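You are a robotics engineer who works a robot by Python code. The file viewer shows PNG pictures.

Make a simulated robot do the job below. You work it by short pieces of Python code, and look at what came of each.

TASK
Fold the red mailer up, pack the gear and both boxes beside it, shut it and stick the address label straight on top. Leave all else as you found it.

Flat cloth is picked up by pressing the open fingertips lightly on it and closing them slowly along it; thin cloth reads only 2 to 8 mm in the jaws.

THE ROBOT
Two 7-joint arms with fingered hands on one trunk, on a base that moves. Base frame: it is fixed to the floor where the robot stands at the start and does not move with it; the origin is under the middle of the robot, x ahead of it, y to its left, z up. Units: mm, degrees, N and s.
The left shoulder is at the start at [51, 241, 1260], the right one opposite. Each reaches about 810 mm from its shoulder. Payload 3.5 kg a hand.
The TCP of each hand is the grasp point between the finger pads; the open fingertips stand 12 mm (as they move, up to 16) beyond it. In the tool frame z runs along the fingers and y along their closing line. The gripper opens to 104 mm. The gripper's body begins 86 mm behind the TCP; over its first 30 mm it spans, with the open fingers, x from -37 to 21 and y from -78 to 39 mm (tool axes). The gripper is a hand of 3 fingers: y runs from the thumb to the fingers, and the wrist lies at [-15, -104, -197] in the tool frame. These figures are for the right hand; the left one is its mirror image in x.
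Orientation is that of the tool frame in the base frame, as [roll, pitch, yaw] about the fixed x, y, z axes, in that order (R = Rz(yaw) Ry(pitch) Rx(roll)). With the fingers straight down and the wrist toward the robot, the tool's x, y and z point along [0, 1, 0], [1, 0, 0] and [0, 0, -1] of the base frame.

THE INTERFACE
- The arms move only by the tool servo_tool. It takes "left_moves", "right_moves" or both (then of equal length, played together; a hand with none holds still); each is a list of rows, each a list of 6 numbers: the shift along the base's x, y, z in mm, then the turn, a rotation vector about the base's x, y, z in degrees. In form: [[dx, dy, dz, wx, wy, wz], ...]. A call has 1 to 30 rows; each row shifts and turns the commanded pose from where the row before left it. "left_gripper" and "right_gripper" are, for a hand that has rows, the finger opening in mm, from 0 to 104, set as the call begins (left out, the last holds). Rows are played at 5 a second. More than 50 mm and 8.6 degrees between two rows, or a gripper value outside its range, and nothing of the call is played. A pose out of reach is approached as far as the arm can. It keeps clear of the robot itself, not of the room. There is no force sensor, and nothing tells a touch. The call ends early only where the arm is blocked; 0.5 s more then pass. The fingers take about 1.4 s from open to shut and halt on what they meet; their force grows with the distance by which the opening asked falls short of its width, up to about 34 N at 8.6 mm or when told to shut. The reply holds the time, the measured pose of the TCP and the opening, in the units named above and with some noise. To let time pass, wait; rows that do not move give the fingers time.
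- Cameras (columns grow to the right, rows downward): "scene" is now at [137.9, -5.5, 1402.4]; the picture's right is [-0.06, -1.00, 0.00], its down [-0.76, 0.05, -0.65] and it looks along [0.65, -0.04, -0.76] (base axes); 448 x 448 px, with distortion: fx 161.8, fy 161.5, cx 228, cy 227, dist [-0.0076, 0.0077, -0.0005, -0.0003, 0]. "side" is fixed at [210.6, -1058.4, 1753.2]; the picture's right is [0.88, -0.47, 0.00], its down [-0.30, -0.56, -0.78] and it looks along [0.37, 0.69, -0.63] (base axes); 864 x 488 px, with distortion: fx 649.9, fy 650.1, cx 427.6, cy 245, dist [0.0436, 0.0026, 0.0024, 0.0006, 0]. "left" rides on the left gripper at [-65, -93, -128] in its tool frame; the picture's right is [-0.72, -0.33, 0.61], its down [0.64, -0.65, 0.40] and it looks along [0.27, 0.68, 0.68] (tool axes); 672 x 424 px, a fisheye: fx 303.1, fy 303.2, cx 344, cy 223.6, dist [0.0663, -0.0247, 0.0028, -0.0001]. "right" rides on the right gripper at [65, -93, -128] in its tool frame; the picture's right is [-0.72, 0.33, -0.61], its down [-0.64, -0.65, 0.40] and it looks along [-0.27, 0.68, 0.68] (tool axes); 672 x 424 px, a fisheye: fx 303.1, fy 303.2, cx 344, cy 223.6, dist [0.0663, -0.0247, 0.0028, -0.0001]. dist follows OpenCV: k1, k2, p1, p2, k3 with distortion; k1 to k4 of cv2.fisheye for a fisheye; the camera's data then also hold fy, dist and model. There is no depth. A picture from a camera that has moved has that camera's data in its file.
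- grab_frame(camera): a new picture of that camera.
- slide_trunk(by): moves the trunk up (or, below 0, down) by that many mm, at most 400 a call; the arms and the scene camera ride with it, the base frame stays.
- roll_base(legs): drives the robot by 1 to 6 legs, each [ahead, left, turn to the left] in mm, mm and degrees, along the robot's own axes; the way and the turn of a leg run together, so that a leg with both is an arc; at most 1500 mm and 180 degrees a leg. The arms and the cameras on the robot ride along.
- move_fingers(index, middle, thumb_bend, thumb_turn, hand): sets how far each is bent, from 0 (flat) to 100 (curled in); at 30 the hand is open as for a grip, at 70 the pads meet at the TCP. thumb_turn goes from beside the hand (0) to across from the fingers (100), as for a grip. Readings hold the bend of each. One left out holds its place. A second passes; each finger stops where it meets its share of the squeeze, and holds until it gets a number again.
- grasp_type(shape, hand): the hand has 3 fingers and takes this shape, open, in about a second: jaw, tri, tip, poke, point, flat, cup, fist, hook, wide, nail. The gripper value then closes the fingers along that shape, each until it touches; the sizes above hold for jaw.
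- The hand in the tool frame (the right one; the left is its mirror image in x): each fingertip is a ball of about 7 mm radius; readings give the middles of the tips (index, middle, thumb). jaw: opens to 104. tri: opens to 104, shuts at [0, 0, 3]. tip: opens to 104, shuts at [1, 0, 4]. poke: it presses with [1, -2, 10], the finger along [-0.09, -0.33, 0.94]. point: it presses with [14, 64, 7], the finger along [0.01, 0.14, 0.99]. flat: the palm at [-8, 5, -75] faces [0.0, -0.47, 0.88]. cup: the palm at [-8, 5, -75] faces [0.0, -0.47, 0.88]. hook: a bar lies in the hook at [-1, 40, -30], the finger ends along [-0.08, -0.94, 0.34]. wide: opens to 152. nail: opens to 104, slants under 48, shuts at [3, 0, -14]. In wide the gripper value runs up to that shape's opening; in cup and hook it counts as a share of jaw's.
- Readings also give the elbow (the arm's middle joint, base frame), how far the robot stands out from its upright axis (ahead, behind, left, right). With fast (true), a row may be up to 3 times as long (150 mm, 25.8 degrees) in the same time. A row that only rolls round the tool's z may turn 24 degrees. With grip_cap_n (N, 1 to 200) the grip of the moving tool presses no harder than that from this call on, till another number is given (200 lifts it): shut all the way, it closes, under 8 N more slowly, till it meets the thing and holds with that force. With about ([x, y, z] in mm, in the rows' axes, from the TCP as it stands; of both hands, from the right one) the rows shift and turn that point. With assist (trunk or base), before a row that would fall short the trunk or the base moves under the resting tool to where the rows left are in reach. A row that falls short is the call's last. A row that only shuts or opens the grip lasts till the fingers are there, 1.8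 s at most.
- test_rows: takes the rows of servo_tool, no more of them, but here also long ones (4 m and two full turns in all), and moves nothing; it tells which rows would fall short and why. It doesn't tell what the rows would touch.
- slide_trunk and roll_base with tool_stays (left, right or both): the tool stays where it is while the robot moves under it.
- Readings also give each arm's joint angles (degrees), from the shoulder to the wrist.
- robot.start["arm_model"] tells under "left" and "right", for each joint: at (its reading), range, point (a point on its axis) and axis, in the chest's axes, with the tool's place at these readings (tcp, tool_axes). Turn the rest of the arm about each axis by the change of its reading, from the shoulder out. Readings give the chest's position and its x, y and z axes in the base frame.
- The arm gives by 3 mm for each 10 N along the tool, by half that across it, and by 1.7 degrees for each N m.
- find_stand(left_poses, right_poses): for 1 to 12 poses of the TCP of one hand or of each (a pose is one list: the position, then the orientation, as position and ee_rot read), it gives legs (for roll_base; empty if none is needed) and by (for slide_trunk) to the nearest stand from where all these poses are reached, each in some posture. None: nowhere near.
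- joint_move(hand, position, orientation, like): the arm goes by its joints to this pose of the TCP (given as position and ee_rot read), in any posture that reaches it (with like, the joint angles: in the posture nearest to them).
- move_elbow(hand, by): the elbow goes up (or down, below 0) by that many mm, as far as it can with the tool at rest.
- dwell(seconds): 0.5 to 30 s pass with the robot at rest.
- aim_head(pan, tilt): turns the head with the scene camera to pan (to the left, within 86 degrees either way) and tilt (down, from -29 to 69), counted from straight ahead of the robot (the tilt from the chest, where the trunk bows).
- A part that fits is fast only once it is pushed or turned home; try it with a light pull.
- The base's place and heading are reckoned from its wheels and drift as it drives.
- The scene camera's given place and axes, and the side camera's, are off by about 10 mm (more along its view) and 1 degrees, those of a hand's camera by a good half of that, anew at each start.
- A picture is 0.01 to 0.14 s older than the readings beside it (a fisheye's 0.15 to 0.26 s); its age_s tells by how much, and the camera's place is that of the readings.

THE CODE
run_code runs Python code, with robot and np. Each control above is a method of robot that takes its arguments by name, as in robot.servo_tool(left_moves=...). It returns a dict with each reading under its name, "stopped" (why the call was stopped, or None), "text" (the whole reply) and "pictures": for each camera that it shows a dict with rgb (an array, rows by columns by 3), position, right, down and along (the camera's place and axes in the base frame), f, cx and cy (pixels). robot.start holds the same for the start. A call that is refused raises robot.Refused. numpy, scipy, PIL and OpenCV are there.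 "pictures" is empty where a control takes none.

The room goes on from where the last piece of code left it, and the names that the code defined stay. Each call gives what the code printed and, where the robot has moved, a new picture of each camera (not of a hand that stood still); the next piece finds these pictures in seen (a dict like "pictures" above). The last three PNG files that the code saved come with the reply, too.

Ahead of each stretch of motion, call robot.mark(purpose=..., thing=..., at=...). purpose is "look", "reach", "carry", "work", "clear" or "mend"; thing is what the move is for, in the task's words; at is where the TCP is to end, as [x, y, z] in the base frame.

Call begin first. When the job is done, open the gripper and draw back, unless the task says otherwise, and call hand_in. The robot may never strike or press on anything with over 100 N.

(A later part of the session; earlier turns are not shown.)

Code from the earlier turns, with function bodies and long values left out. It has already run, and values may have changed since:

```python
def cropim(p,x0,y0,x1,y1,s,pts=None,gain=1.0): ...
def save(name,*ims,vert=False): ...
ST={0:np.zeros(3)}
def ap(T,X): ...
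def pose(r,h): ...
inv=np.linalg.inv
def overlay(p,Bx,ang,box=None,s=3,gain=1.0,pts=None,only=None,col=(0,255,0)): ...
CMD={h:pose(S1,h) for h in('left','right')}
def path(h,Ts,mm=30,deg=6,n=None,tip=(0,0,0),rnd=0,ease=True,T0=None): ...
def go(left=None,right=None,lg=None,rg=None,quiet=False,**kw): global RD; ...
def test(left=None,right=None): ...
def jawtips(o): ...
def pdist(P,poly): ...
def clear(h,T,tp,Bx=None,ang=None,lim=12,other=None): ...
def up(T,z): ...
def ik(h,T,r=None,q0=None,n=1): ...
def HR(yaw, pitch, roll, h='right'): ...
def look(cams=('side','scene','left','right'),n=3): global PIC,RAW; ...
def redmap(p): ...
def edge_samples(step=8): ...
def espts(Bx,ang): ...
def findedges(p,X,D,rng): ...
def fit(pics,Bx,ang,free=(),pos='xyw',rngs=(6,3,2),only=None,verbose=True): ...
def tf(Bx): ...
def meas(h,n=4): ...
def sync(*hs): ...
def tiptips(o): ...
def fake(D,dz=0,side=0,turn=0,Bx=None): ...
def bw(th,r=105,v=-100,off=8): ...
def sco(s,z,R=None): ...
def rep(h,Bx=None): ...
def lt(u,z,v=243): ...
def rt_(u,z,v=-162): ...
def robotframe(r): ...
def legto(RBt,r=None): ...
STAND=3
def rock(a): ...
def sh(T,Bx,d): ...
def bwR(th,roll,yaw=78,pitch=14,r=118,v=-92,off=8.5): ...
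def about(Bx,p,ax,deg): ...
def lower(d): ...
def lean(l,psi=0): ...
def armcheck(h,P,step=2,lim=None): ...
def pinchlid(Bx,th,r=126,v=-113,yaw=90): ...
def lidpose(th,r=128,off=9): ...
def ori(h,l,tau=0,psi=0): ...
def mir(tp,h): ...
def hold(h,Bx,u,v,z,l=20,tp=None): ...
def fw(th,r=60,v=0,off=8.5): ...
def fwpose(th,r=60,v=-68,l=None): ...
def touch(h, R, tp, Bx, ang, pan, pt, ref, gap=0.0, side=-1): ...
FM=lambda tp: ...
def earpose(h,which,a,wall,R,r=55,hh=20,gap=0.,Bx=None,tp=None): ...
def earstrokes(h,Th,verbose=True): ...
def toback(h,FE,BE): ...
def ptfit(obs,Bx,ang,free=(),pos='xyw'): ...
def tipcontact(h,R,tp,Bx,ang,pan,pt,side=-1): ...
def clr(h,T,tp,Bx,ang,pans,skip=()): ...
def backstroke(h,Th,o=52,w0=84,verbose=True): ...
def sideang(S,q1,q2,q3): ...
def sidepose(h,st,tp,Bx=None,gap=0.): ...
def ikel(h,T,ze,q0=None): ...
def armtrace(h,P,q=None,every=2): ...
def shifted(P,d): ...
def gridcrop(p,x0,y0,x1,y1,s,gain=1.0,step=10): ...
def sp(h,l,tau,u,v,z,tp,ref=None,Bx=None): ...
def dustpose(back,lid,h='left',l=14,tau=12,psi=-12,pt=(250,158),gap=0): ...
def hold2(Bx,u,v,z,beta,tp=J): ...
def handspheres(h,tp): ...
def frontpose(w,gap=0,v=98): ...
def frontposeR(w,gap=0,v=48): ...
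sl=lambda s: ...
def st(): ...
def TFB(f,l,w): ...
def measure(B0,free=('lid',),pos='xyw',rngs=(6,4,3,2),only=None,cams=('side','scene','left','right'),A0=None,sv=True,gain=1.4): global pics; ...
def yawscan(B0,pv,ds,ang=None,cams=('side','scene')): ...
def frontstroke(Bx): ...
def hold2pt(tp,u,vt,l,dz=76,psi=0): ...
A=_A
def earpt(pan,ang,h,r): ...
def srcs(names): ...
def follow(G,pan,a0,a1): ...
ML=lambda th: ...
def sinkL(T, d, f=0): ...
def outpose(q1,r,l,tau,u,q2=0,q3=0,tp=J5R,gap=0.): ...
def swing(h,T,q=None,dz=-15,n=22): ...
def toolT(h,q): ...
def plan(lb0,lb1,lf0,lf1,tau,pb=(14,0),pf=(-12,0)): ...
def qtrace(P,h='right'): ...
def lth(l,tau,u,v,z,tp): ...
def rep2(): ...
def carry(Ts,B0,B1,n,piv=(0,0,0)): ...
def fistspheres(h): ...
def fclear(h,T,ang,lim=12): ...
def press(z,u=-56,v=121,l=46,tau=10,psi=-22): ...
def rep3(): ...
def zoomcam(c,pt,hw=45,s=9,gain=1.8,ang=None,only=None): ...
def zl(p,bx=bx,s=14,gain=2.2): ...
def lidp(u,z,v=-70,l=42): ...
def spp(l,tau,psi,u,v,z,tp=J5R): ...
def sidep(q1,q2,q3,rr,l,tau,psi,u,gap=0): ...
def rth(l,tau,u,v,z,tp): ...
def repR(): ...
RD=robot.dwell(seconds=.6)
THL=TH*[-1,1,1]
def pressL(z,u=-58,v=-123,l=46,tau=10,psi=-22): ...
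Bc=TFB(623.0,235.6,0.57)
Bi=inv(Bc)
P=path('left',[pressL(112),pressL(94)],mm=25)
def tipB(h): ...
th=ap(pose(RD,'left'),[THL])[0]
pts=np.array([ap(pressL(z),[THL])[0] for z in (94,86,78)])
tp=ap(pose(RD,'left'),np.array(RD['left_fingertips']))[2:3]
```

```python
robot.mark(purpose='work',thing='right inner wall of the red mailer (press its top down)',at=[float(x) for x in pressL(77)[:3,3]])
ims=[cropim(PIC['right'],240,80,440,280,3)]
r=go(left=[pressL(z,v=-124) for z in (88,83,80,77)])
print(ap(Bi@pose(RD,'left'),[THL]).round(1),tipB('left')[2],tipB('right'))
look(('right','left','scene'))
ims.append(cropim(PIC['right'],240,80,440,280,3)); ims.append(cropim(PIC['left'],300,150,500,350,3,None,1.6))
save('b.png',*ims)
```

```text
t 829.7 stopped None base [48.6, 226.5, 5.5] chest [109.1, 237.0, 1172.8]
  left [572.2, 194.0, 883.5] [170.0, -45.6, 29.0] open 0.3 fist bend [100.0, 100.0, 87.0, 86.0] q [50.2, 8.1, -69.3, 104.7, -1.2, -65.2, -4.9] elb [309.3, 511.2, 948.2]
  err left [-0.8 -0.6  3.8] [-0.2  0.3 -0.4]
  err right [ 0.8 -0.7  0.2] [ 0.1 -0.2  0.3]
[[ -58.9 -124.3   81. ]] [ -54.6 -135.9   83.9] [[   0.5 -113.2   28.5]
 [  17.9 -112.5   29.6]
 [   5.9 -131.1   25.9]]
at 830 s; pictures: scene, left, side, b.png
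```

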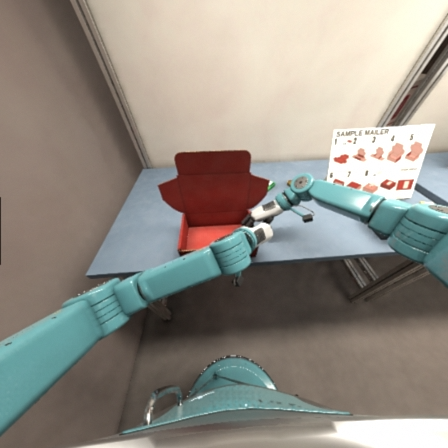

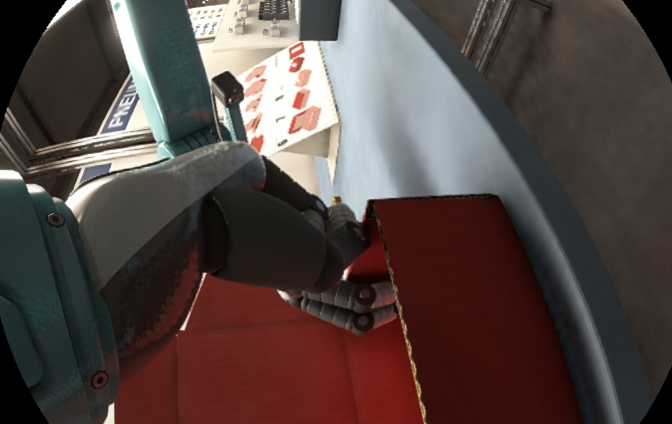

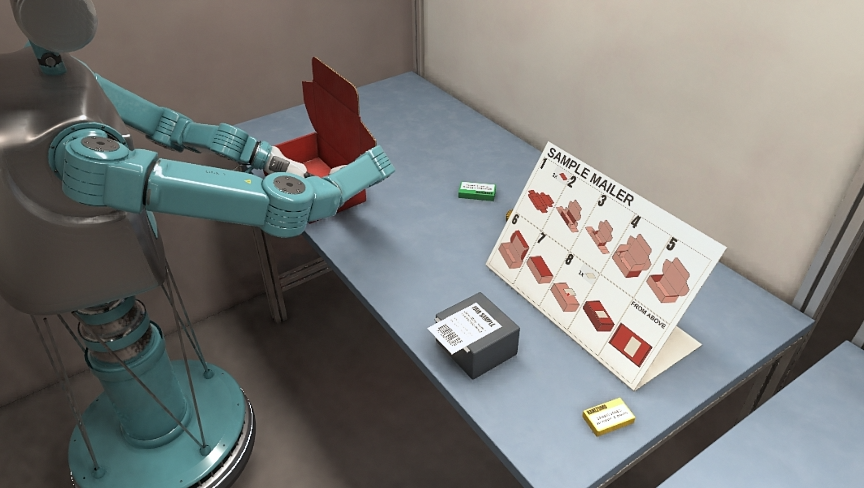

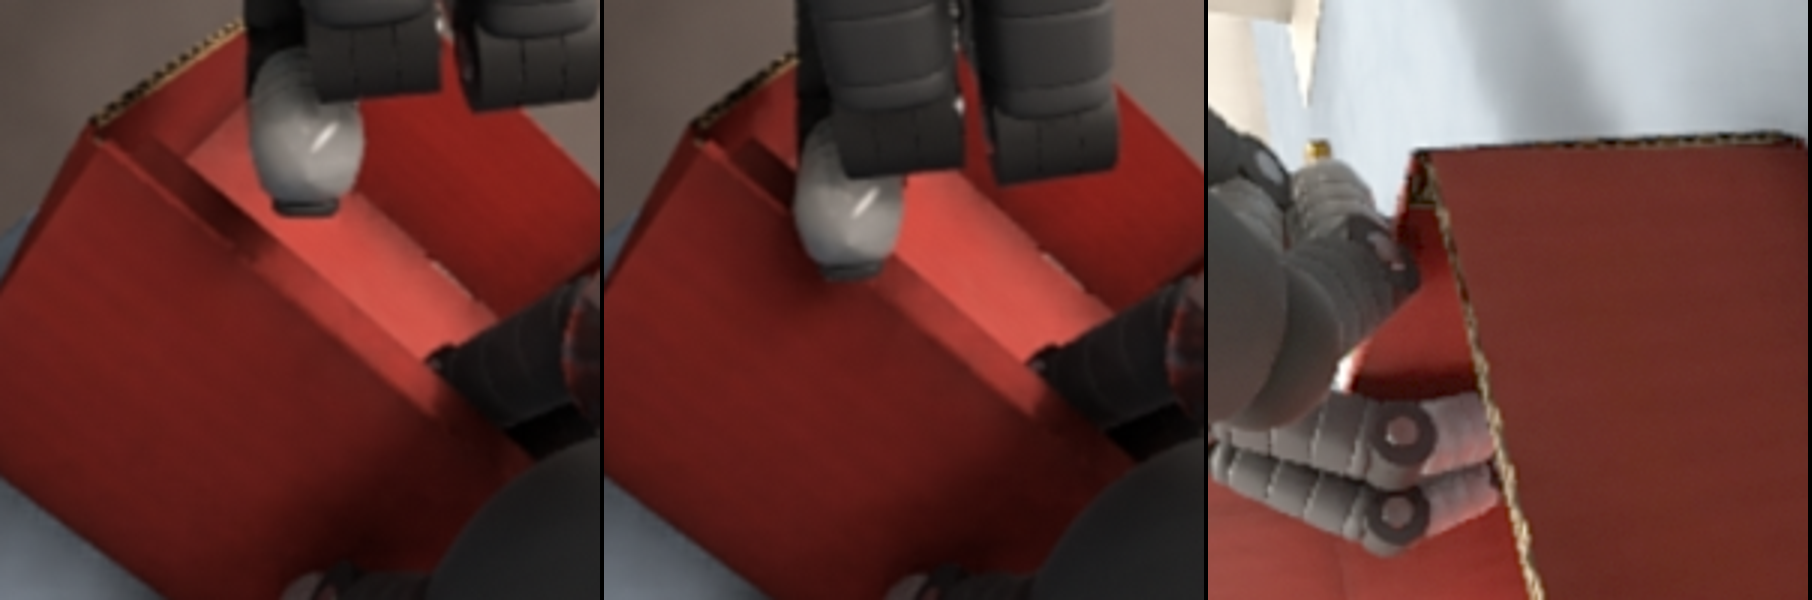

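```python
r=go(left=[pressL(z,v=-124) for z in (74,71.5)])
print(ap(Bi@pose(RD,'left'),[THL]).round(1),tipB('left')[2],tipB('right'))
look(('right','left','scene'))
ims=ims[1:2]+[cropim(PIC['right'],240,80,440,280,3),cropim(PIC['left'],300,150,500,350,3,None,1.6)]
save('b.png',*ims)
```

```text
t 830.6 stopped None base [48.6, 226.5, 5.5] chest [108.0, 236.5, 1171.8]
  left [571.3, 193.8, 883.8] [169.3, -45.4, 29.4] open 0.3 fist bend [100.0, 100.0, 87.0, 86.0] q [49.9, 8.0, -69.2, 104.4, -1.4, -64.5, -4.7] elb [307.4, 513.5, 949.4]
  err left [-1.7 -0.8  9.6] [-0.7  0.3 -0.5]
  err right [ 2.7 -2.1  0.2] [-0.  -0.2  0.2]
[[ -59.9 -124.3   81.4]] [ -55.6 -135.9   84.4] [[   2.3 -114.9   28.5]
 [  19.6 -114.1   29.5]
 [   7.6 -132.7   25.9]]
at 831 s; pictures: scene, side, b.png
```

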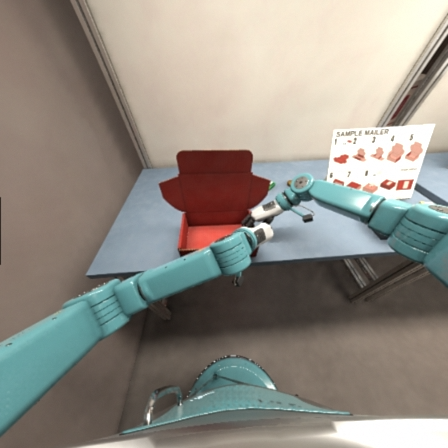

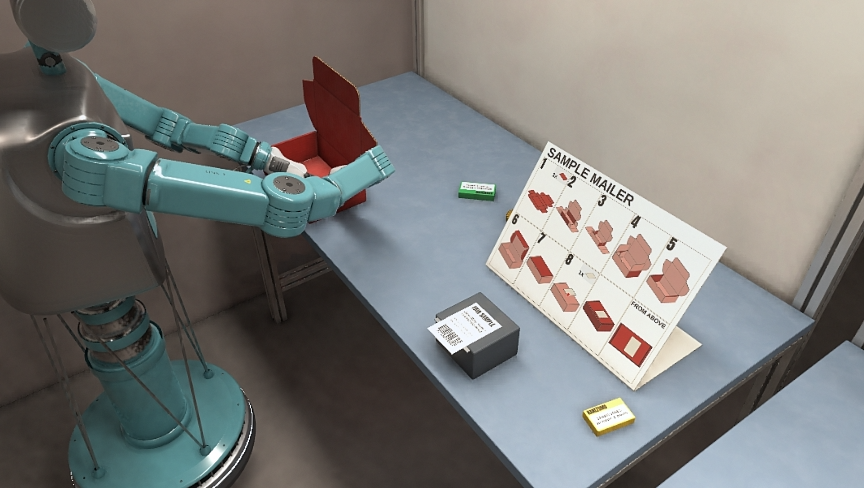

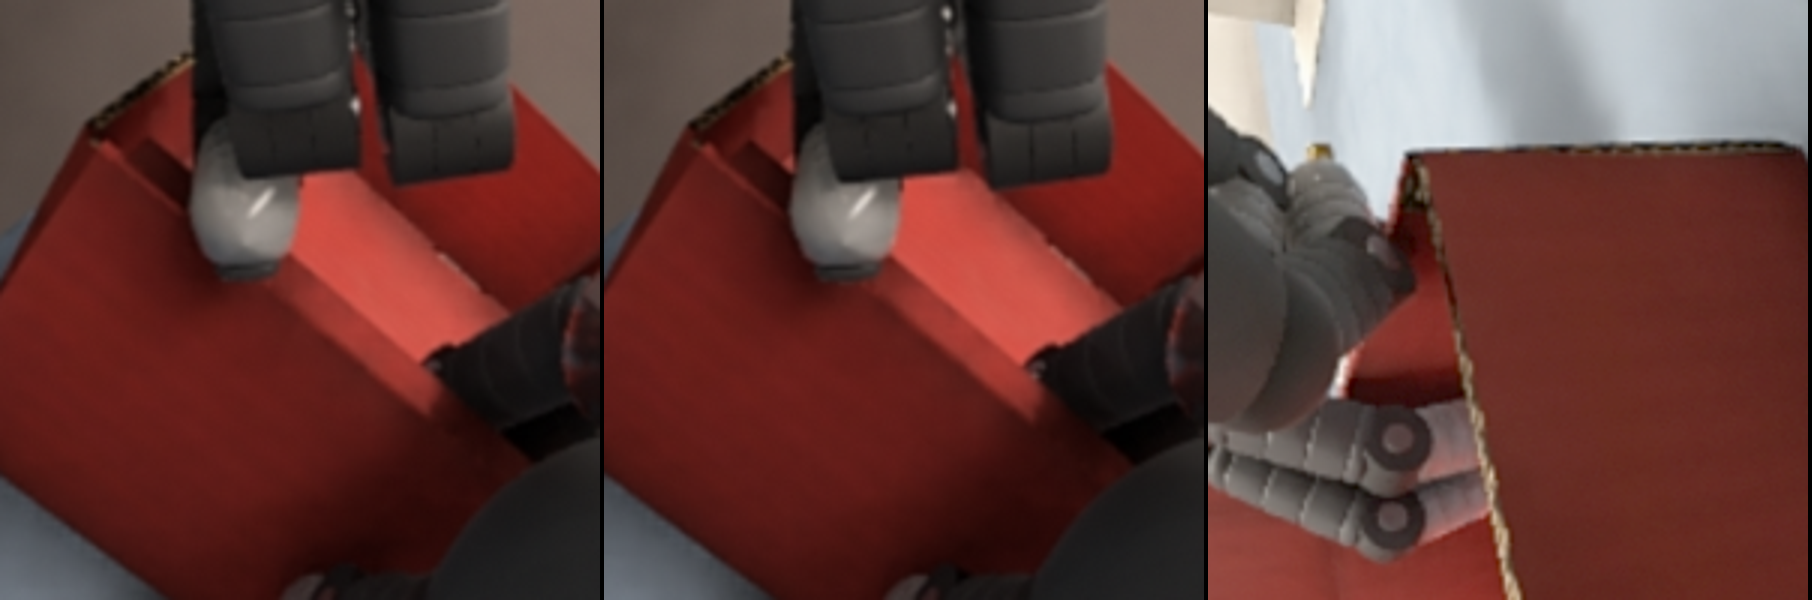

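```python
look(('right','left','scene','side'),n=5)
Bn,an=fit([PIC['right']],Bc,A,free=(),pos='xyw',rngs=(6,4,3,2),only=['outR','front'])
A2=dict(A,topR=86,inR=94)
bx=(255,105,335,185)
save('b.png',cropim(PIC['right'],*bx,8,None,1.6),overlay(PIC['right'],Bn,A,box=bx,s=8,gain=1.6,only=['topR']),overlay(PIC['right'],Bn,A2,box=bx,s=8,gain=1.6,only=['topR']))
save('a.png',cropim(PIC['left'],345,185,405,245,12,None,2.5),cropim(PIC['right'],300,150,420,250,7,None,1.6))
```

```text
fit {'x': np.float64(1.7), 'y': np.float64(-0.4), 'w': np.float64(0.1)} sd [0.5 0.2 0.3] n [48] med 0.25 {'back': 87, 'lid': np.float64(0.5), 'ebL': 90, 'ebR': 90, 'front': 86.5, 'efL': 90, 'efR': 90, 'outL': 90, 'topL': 86, 'inL': 94, 'outR': 90, 'topR': 58, 'inR': 122}
at 831 s; pictures: b.png, a.png
```

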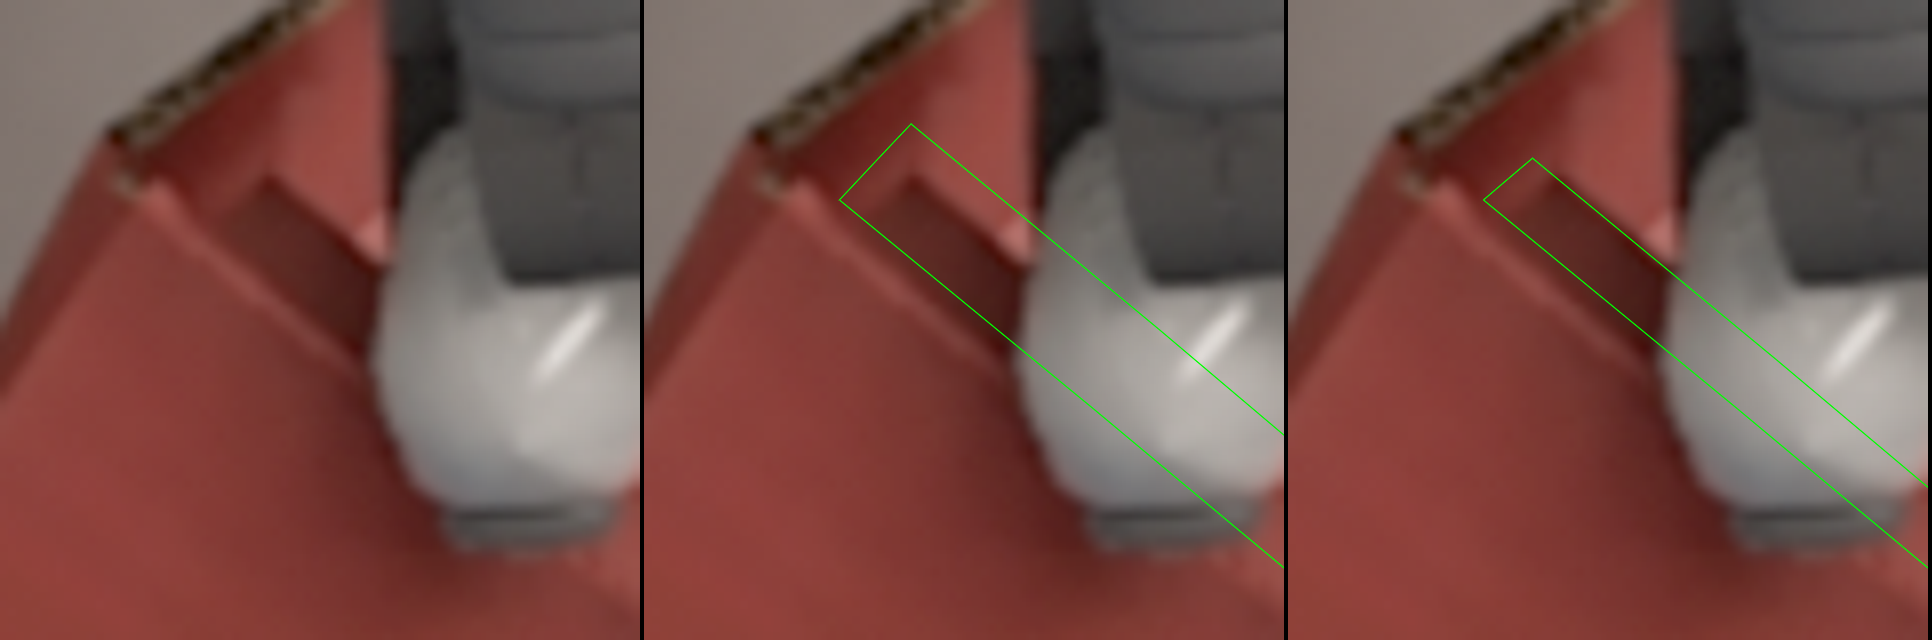

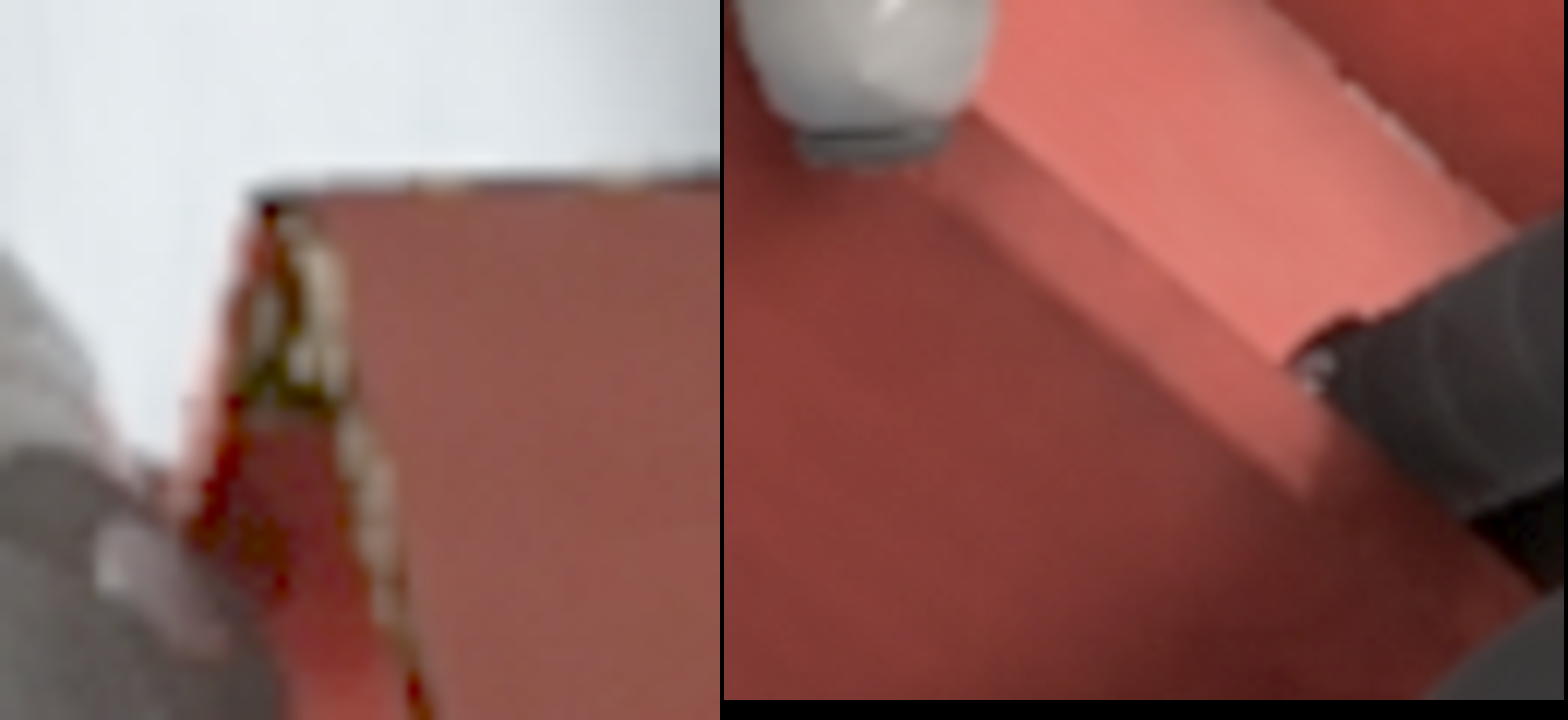

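```python
im0=cropim(PIC['right'],255,105,395,245,4.5,None,1.5)
r=go(left=[pressL(z,v=-124) for z in (76,81,87,94)])
print(ap(Bi@pose(RD,'left'),[THL]).round(1),tipB('left')[2],tipB('right'))
look(('right','left','scene'),n=5)
save('b.png',im0,cropim(PIC['right'],255,105,395,245,4.5,None,1.5),cropim(PIC['left'],370,180,440,250,9,None,2.2))
```

```text
t 831.9 stopped None base [48.6, 226.6, 5.5] chest [109.1, 236.2, 1171.8]
  left [572.1, 194.7, 897.8] [170.2, -45.8, 28.9] open 0.3 fist bend [100.0, 100.0, 86.0, 84.0] q [51.4, 7.8, -68.4, 106.2, 0.4, -67.5, -6.0] elb [315.6, 512.0, 951.5]
  err left [-0.9  0.1  1.1] [ 0.   0.2 -0.3]
  err right [ 2.8 -1.6  0.2] [-0.1 -0.   0.5]
[[ -58.9 -123.6   95.2]] [ -55.6 -133.1   94.8] [[   2.3 -114.4   28.4]
 [  19.7 -113.6   29.4]
 [   7.8 -132.2   25.9]]
at 832 s; pictures: scene, left, side, b.png
```

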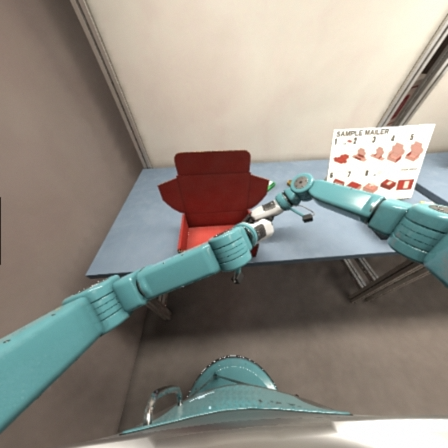

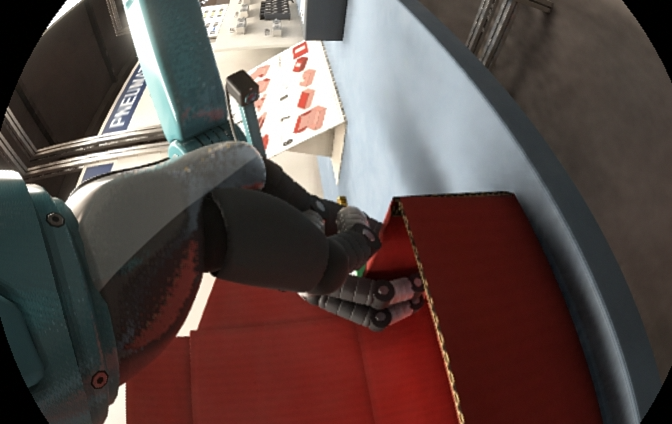

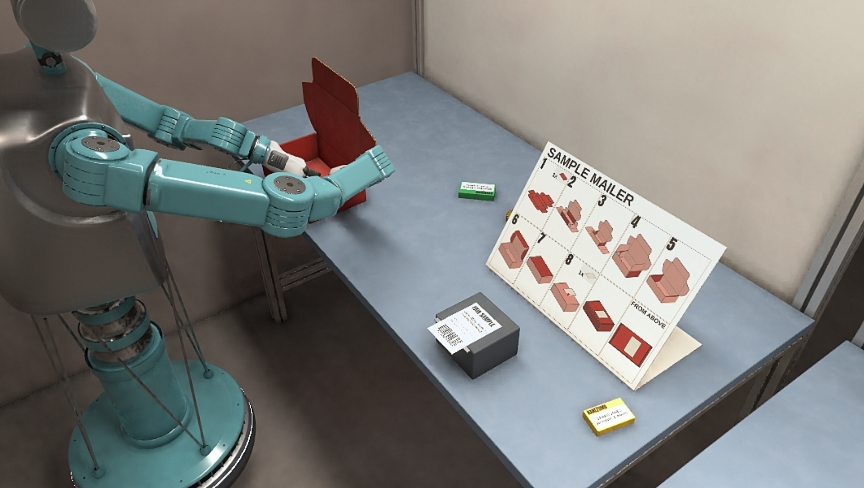

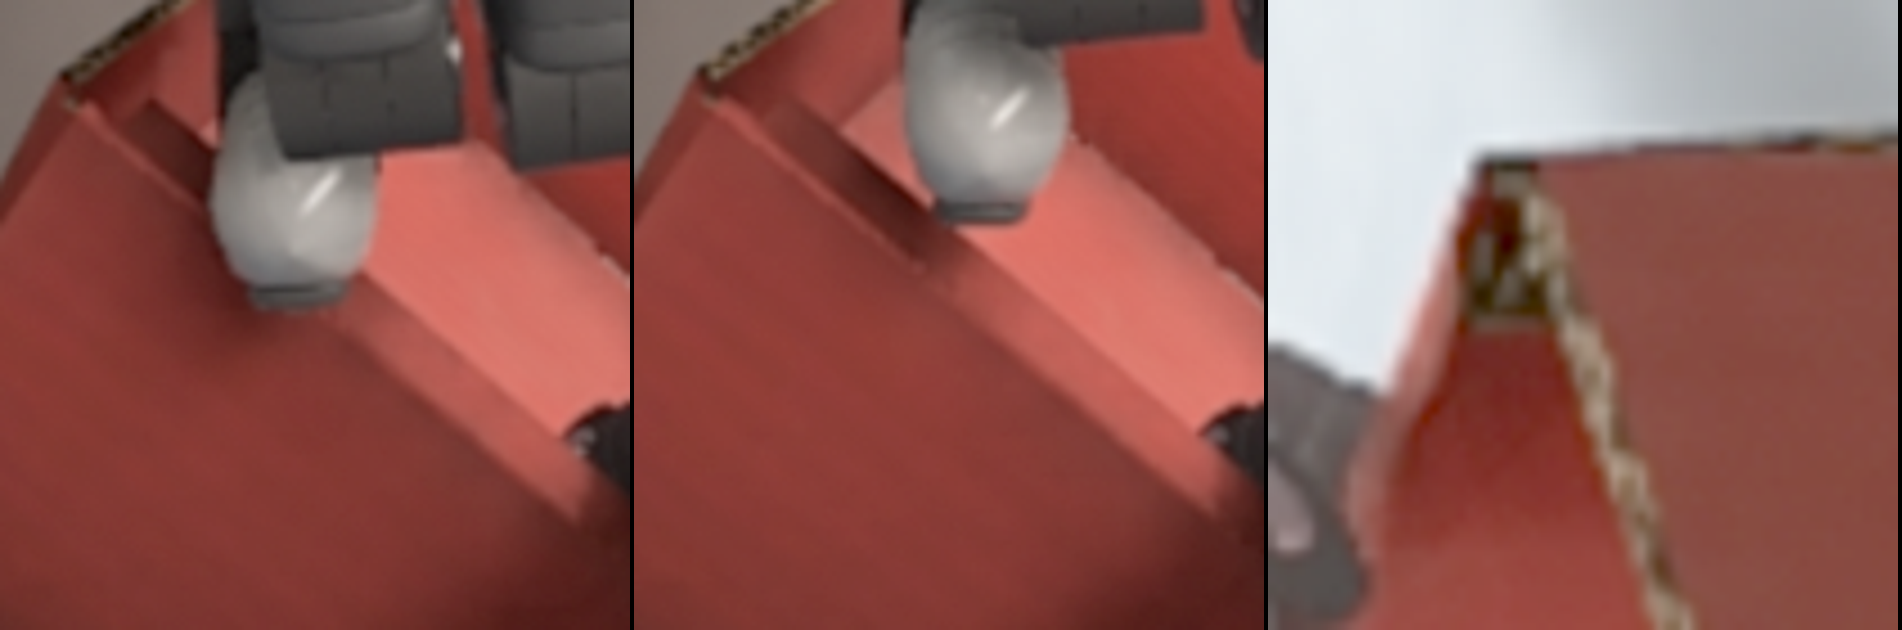

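```python
robot.mark(purpose='clear',thing='right wall of the red mailer (check that it holds)',at=[float(x) for x in CMD['right'][:3,3]])
im0=cropim(PIC['right'],255,105,395,245,4.5,None,1.5); im1=cropim(PIC['left'],350,180,450,340,4,None,1.8)
r=go(right=[CMD['right']],rg=18)
print(tipB('right'))
look(('right','left','scene'),n=5)
save('b.png',im0,cropim(PIC['right'],255,105,395,245,4.5,None,1.5))
save('a.png',im1,cropim(PIC['left'],350,180,450,340,4,None,1.8))
```

```text
t 832.6 stopped None base [48.6, 226.6, 5.5] chest [109.6, 236.1, 1171.7]
  right [615.4, 173.5, 826.0] [169.2, -2.9, -173.3] open 18.2 jaw bend [57.0, 58.0, 72.0, 100.0] q [76.8, 29.0, -82.0, 59.1, 123.5, -62.3, -77.4] elb [420.7, -98.7, 1068.5]
  err left [-0.4  0.1  1. ] [ 0.   0.2 -0.3]
  err right [ 1.6 -1.8 -3.5] [-0.1 -0.1  0.2]
[[   2.3 -112.5   24.4]
 [  19.4 -111.5   26.5]
 [   6.8 -133.7   22.1]]
at 833 s; pictures: scene, right, side, b.png, a.png
```

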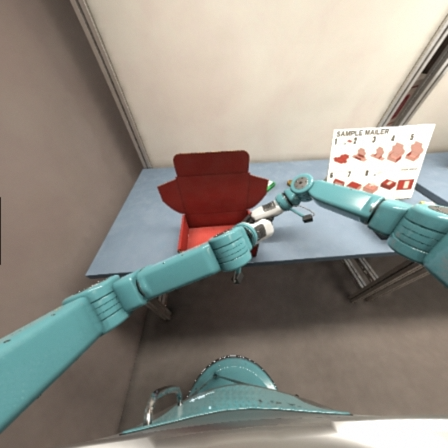

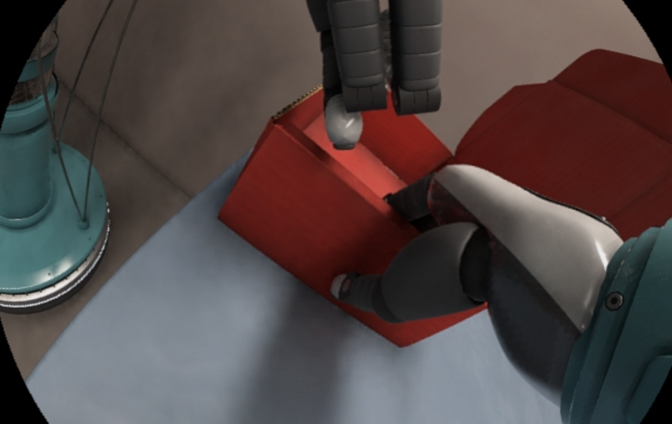

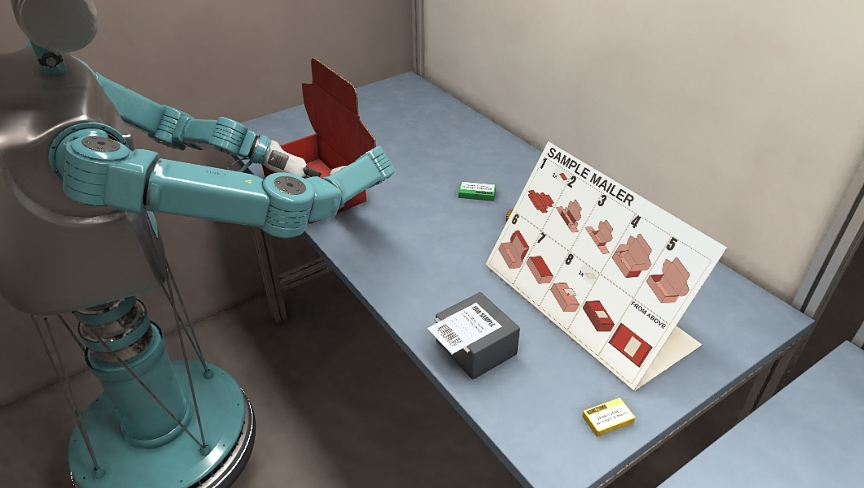

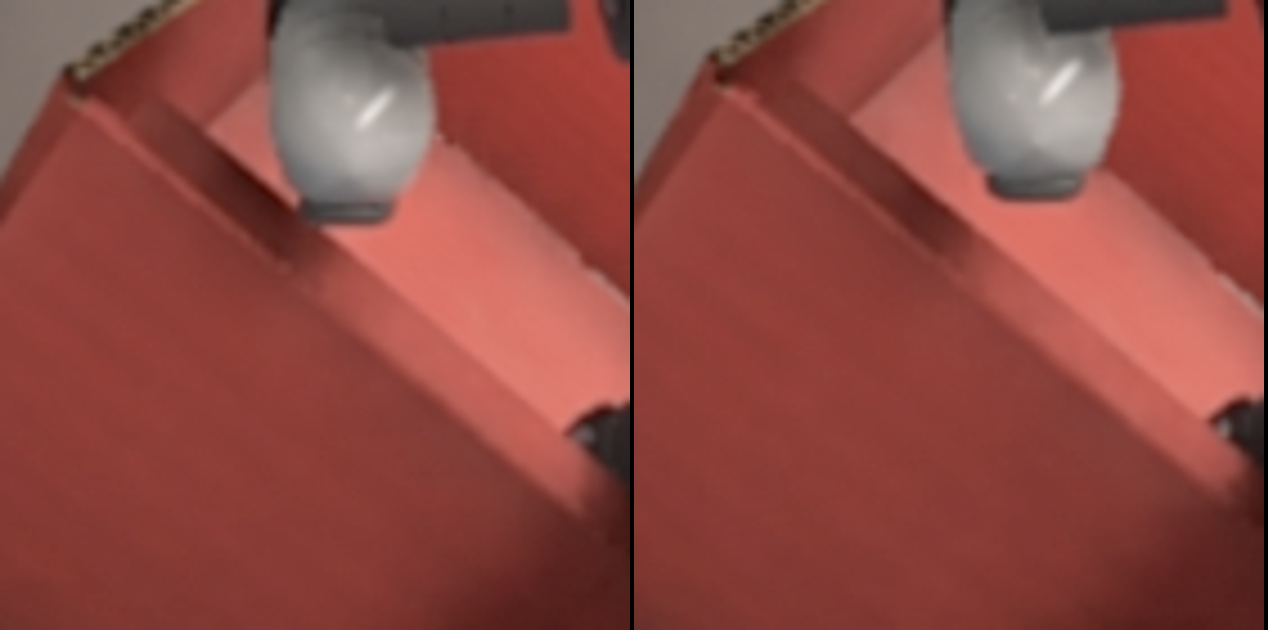

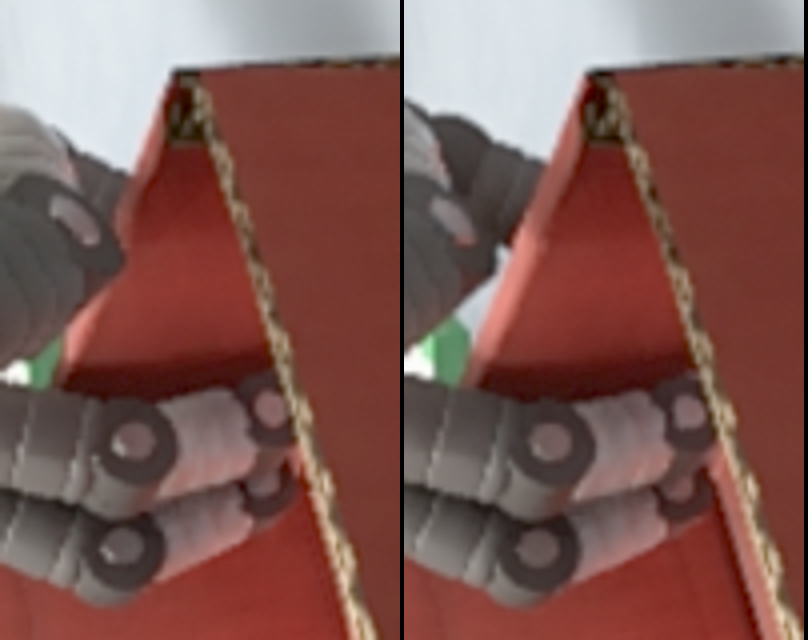

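```python
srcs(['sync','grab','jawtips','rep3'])
r=robot.grab_frame(camera='right'); print([k for k in r.keys()])
print(r.get('right_opening'),r.get('right_bend'),r.get('right_fingertips'))
print(jawtips(18),jawtips(6),jawtips(30))
```

```text
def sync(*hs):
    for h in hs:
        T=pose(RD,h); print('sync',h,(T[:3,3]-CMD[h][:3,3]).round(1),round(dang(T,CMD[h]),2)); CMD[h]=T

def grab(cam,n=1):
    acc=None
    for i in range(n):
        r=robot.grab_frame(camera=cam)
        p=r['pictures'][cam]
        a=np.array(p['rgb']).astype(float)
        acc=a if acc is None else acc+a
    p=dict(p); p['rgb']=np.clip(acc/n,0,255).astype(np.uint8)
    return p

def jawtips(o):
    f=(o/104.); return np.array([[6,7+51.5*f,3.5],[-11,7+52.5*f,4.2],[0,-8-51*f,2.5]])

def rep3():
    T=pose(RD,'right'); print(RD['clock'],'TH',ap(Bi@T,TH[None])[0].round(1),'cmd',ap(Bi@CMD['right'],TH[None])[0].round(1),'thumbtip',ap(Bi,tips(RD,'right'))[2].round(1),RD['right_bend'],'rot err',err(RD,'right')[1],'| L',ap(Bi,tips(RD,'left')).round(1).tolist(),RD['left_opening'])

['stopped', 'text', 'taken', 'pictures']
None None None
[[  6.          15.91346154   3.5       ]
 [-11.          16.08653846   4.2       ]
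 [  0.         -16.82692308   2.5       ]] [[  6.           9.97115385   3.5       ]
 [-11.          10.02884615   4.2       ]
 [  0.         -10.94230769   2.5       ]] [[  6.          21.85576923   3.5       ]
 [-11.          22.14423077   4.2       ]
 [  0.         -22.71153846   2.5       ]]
at 833 s; pictures: none, as the robot has not moved
```

```python
r=go(right=[CMD['right']],rg=32)
print(tipB('right'))
look(('right','left','scene'),n=5)
save('b.png',cropim(PIC['right'],240,90,440,290,4.5,None,1.3),cropim(PIC['left'],300,170,460,350,5,None,1.8))
```

```text
t 834.6 stopped None base [48.6, 226.6, 5.5] chest [109.6, 236.0, 1171.8]
  right [615.3, 173.4, 827.3] [169.3, -3.1, -173.2] open 33.2 jaw bend [57.0, 57.0, 56.0, 100.0] q [76.7, 29.0, -82.0, 59.0, 123.4, -62.3, -77.5] elb [420.7, -98.7, 1068.5]
  err left [-0.4  0.   0.8] [ 0.   0.2 -0.3]
  err right [ 1.5 -1.9 -2.2] [-0.3  0.   0.3]
[[   1.3 -113.2   25.4]
 [  18.1 -112.1   23.5]
 [   6.2 -158.5   17.3]]
at 835 s; pictures: scene, right, side, b.png
```

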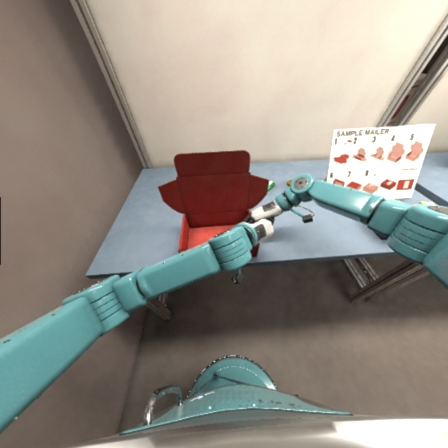

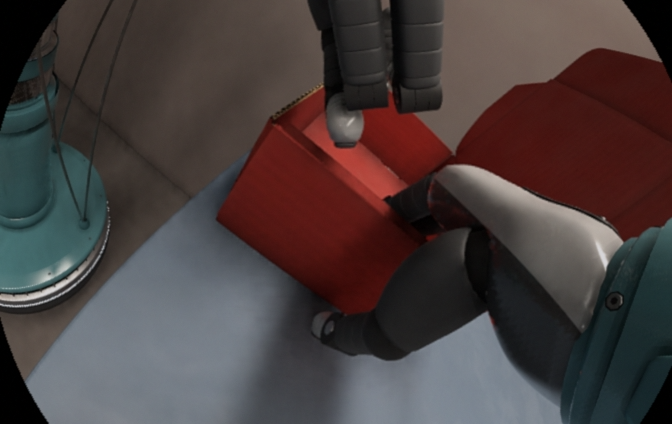

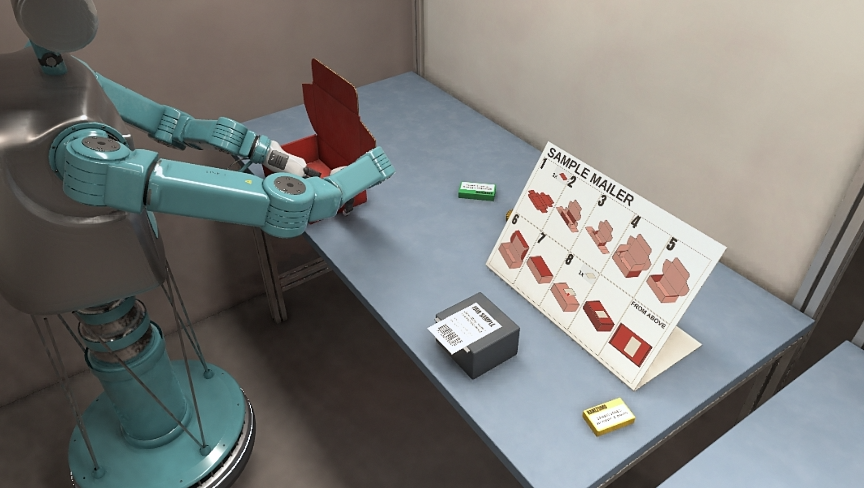

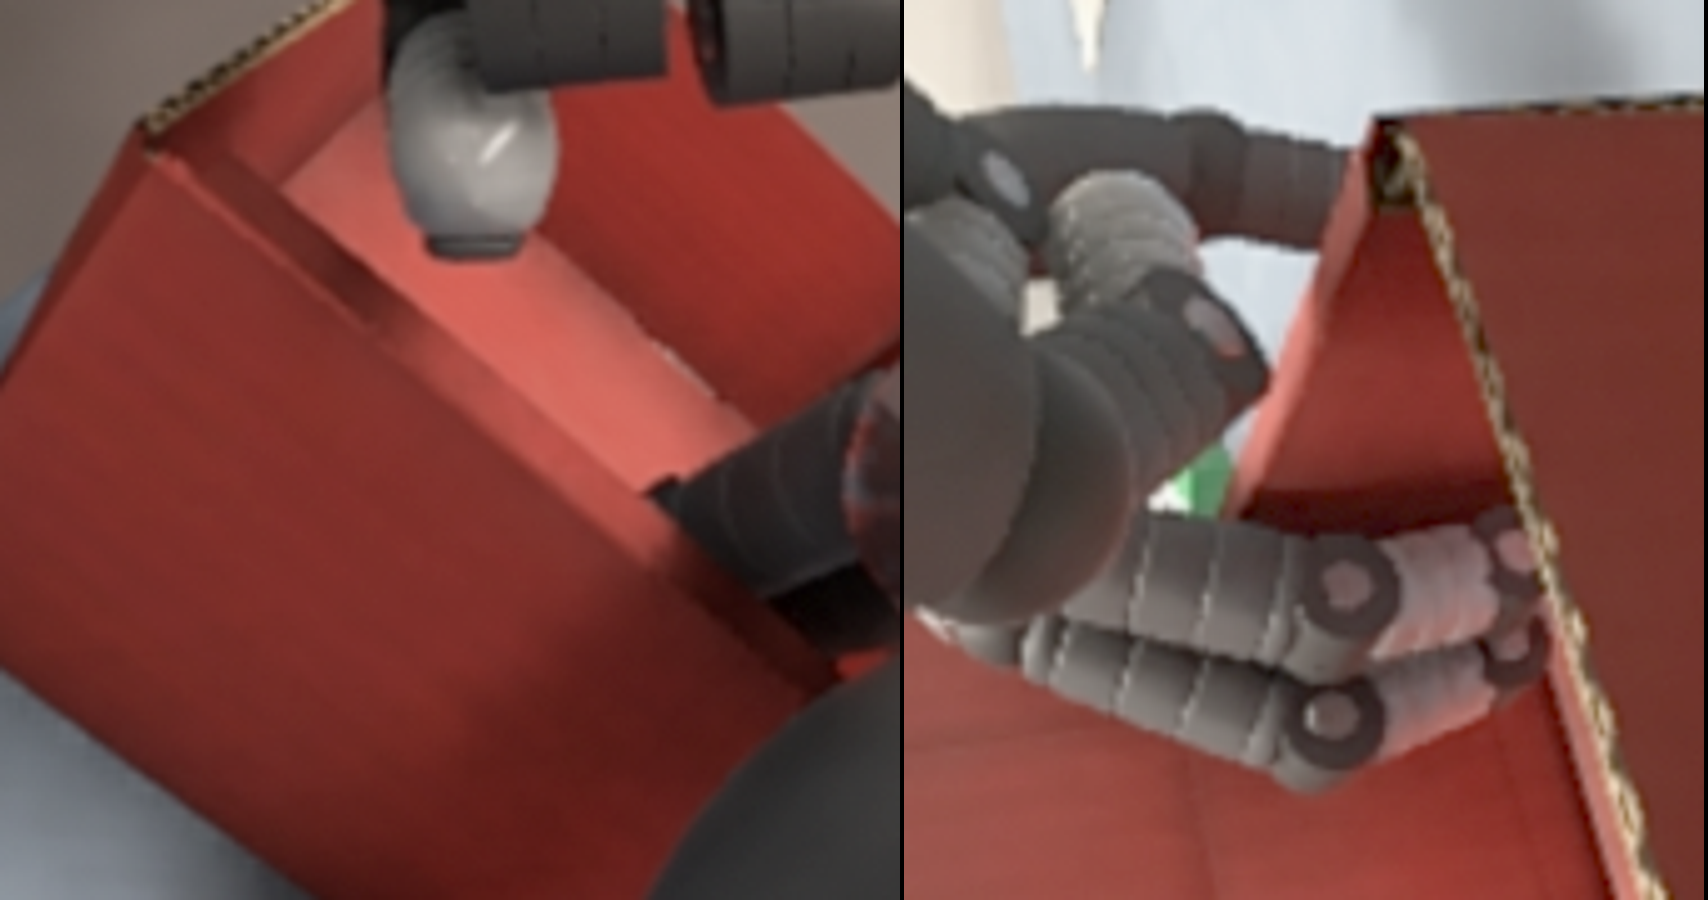

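```python
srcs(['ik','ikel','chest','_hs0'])
print(ST,STAND)
look(('side','scene'),n=5)
save('a.png',gridcrop(PIC['side'],440,160,540,240,9,1.2),gridcrop(PIC['side'],570,380,650,450,9,1.0))
save('b.png',gridcrop(PIC['side'],410,270,540,390,8,1.2))
```

```text
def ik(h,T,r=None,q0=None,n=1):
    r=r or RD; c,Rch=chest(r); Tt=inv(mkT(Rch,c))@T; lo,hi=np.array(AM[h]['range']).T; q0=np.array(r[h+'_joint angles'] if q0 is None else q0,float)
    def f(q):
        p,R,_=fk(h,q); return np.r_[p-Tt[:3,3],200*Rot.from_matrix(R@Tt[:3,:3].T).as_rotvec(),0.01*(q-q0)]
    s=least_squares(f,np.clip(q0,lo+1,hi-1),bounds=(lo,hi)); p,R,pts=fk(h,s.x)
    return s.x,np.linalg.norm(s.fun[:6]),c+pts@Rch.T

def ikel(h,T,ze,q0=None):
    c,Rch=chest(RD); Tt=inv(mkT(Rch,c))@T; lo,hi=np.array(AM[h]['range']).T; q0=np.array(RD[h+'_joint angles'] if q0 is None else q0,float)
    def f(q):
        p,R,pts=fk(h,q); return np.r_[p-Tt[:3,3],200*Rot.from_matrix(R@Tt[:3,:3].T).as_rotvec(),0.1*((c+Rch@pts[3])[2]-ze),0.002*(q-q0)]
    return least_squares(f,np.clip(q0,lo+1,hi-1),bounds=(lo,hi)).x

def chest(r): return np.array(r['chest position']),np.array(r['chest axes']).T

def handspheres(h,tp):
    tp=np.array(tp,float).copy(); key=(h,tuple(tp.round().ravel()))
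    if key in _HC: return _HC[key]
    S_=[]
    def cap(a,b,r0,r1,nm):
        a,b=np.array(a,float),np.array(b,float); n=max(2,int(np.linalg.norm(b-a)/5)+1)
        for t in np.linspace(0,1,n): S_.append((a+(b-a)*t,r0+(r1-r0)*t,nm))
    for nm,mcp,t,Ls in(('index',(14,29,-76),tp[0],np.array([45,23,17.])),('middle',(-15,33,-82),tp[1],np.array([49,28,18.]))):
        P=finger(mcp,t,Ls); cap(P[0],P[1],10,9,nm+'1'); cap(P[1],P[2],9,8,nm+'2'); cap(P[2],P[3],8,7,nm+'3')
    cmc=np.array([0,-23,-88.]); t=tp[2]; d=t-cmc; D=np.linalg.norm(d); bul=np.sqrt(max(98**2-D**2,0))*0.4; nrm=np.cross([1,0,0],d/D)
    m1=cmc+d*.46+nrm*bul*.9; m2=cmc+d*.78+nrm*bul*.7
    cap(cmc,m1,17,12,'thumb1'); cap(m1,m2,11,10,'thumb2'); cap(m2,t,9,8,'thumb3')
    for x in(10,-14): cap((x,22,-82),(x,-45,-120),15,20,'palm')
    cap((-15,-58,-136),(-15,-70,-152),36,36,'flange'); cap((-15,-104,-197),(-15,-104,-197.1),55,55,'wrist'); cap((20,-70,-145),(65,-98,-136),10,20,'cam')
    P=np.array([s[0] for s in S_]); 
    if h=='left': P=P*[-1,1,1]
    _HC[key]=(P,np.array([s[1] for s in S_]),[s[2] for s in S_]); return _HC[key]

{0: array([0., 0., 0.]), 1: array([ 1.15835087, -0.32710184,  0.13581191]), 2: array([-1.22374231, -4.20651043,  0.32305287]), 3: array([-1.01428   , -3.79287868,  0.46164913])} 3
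at 835 s; pictures: a.png, b.png
```

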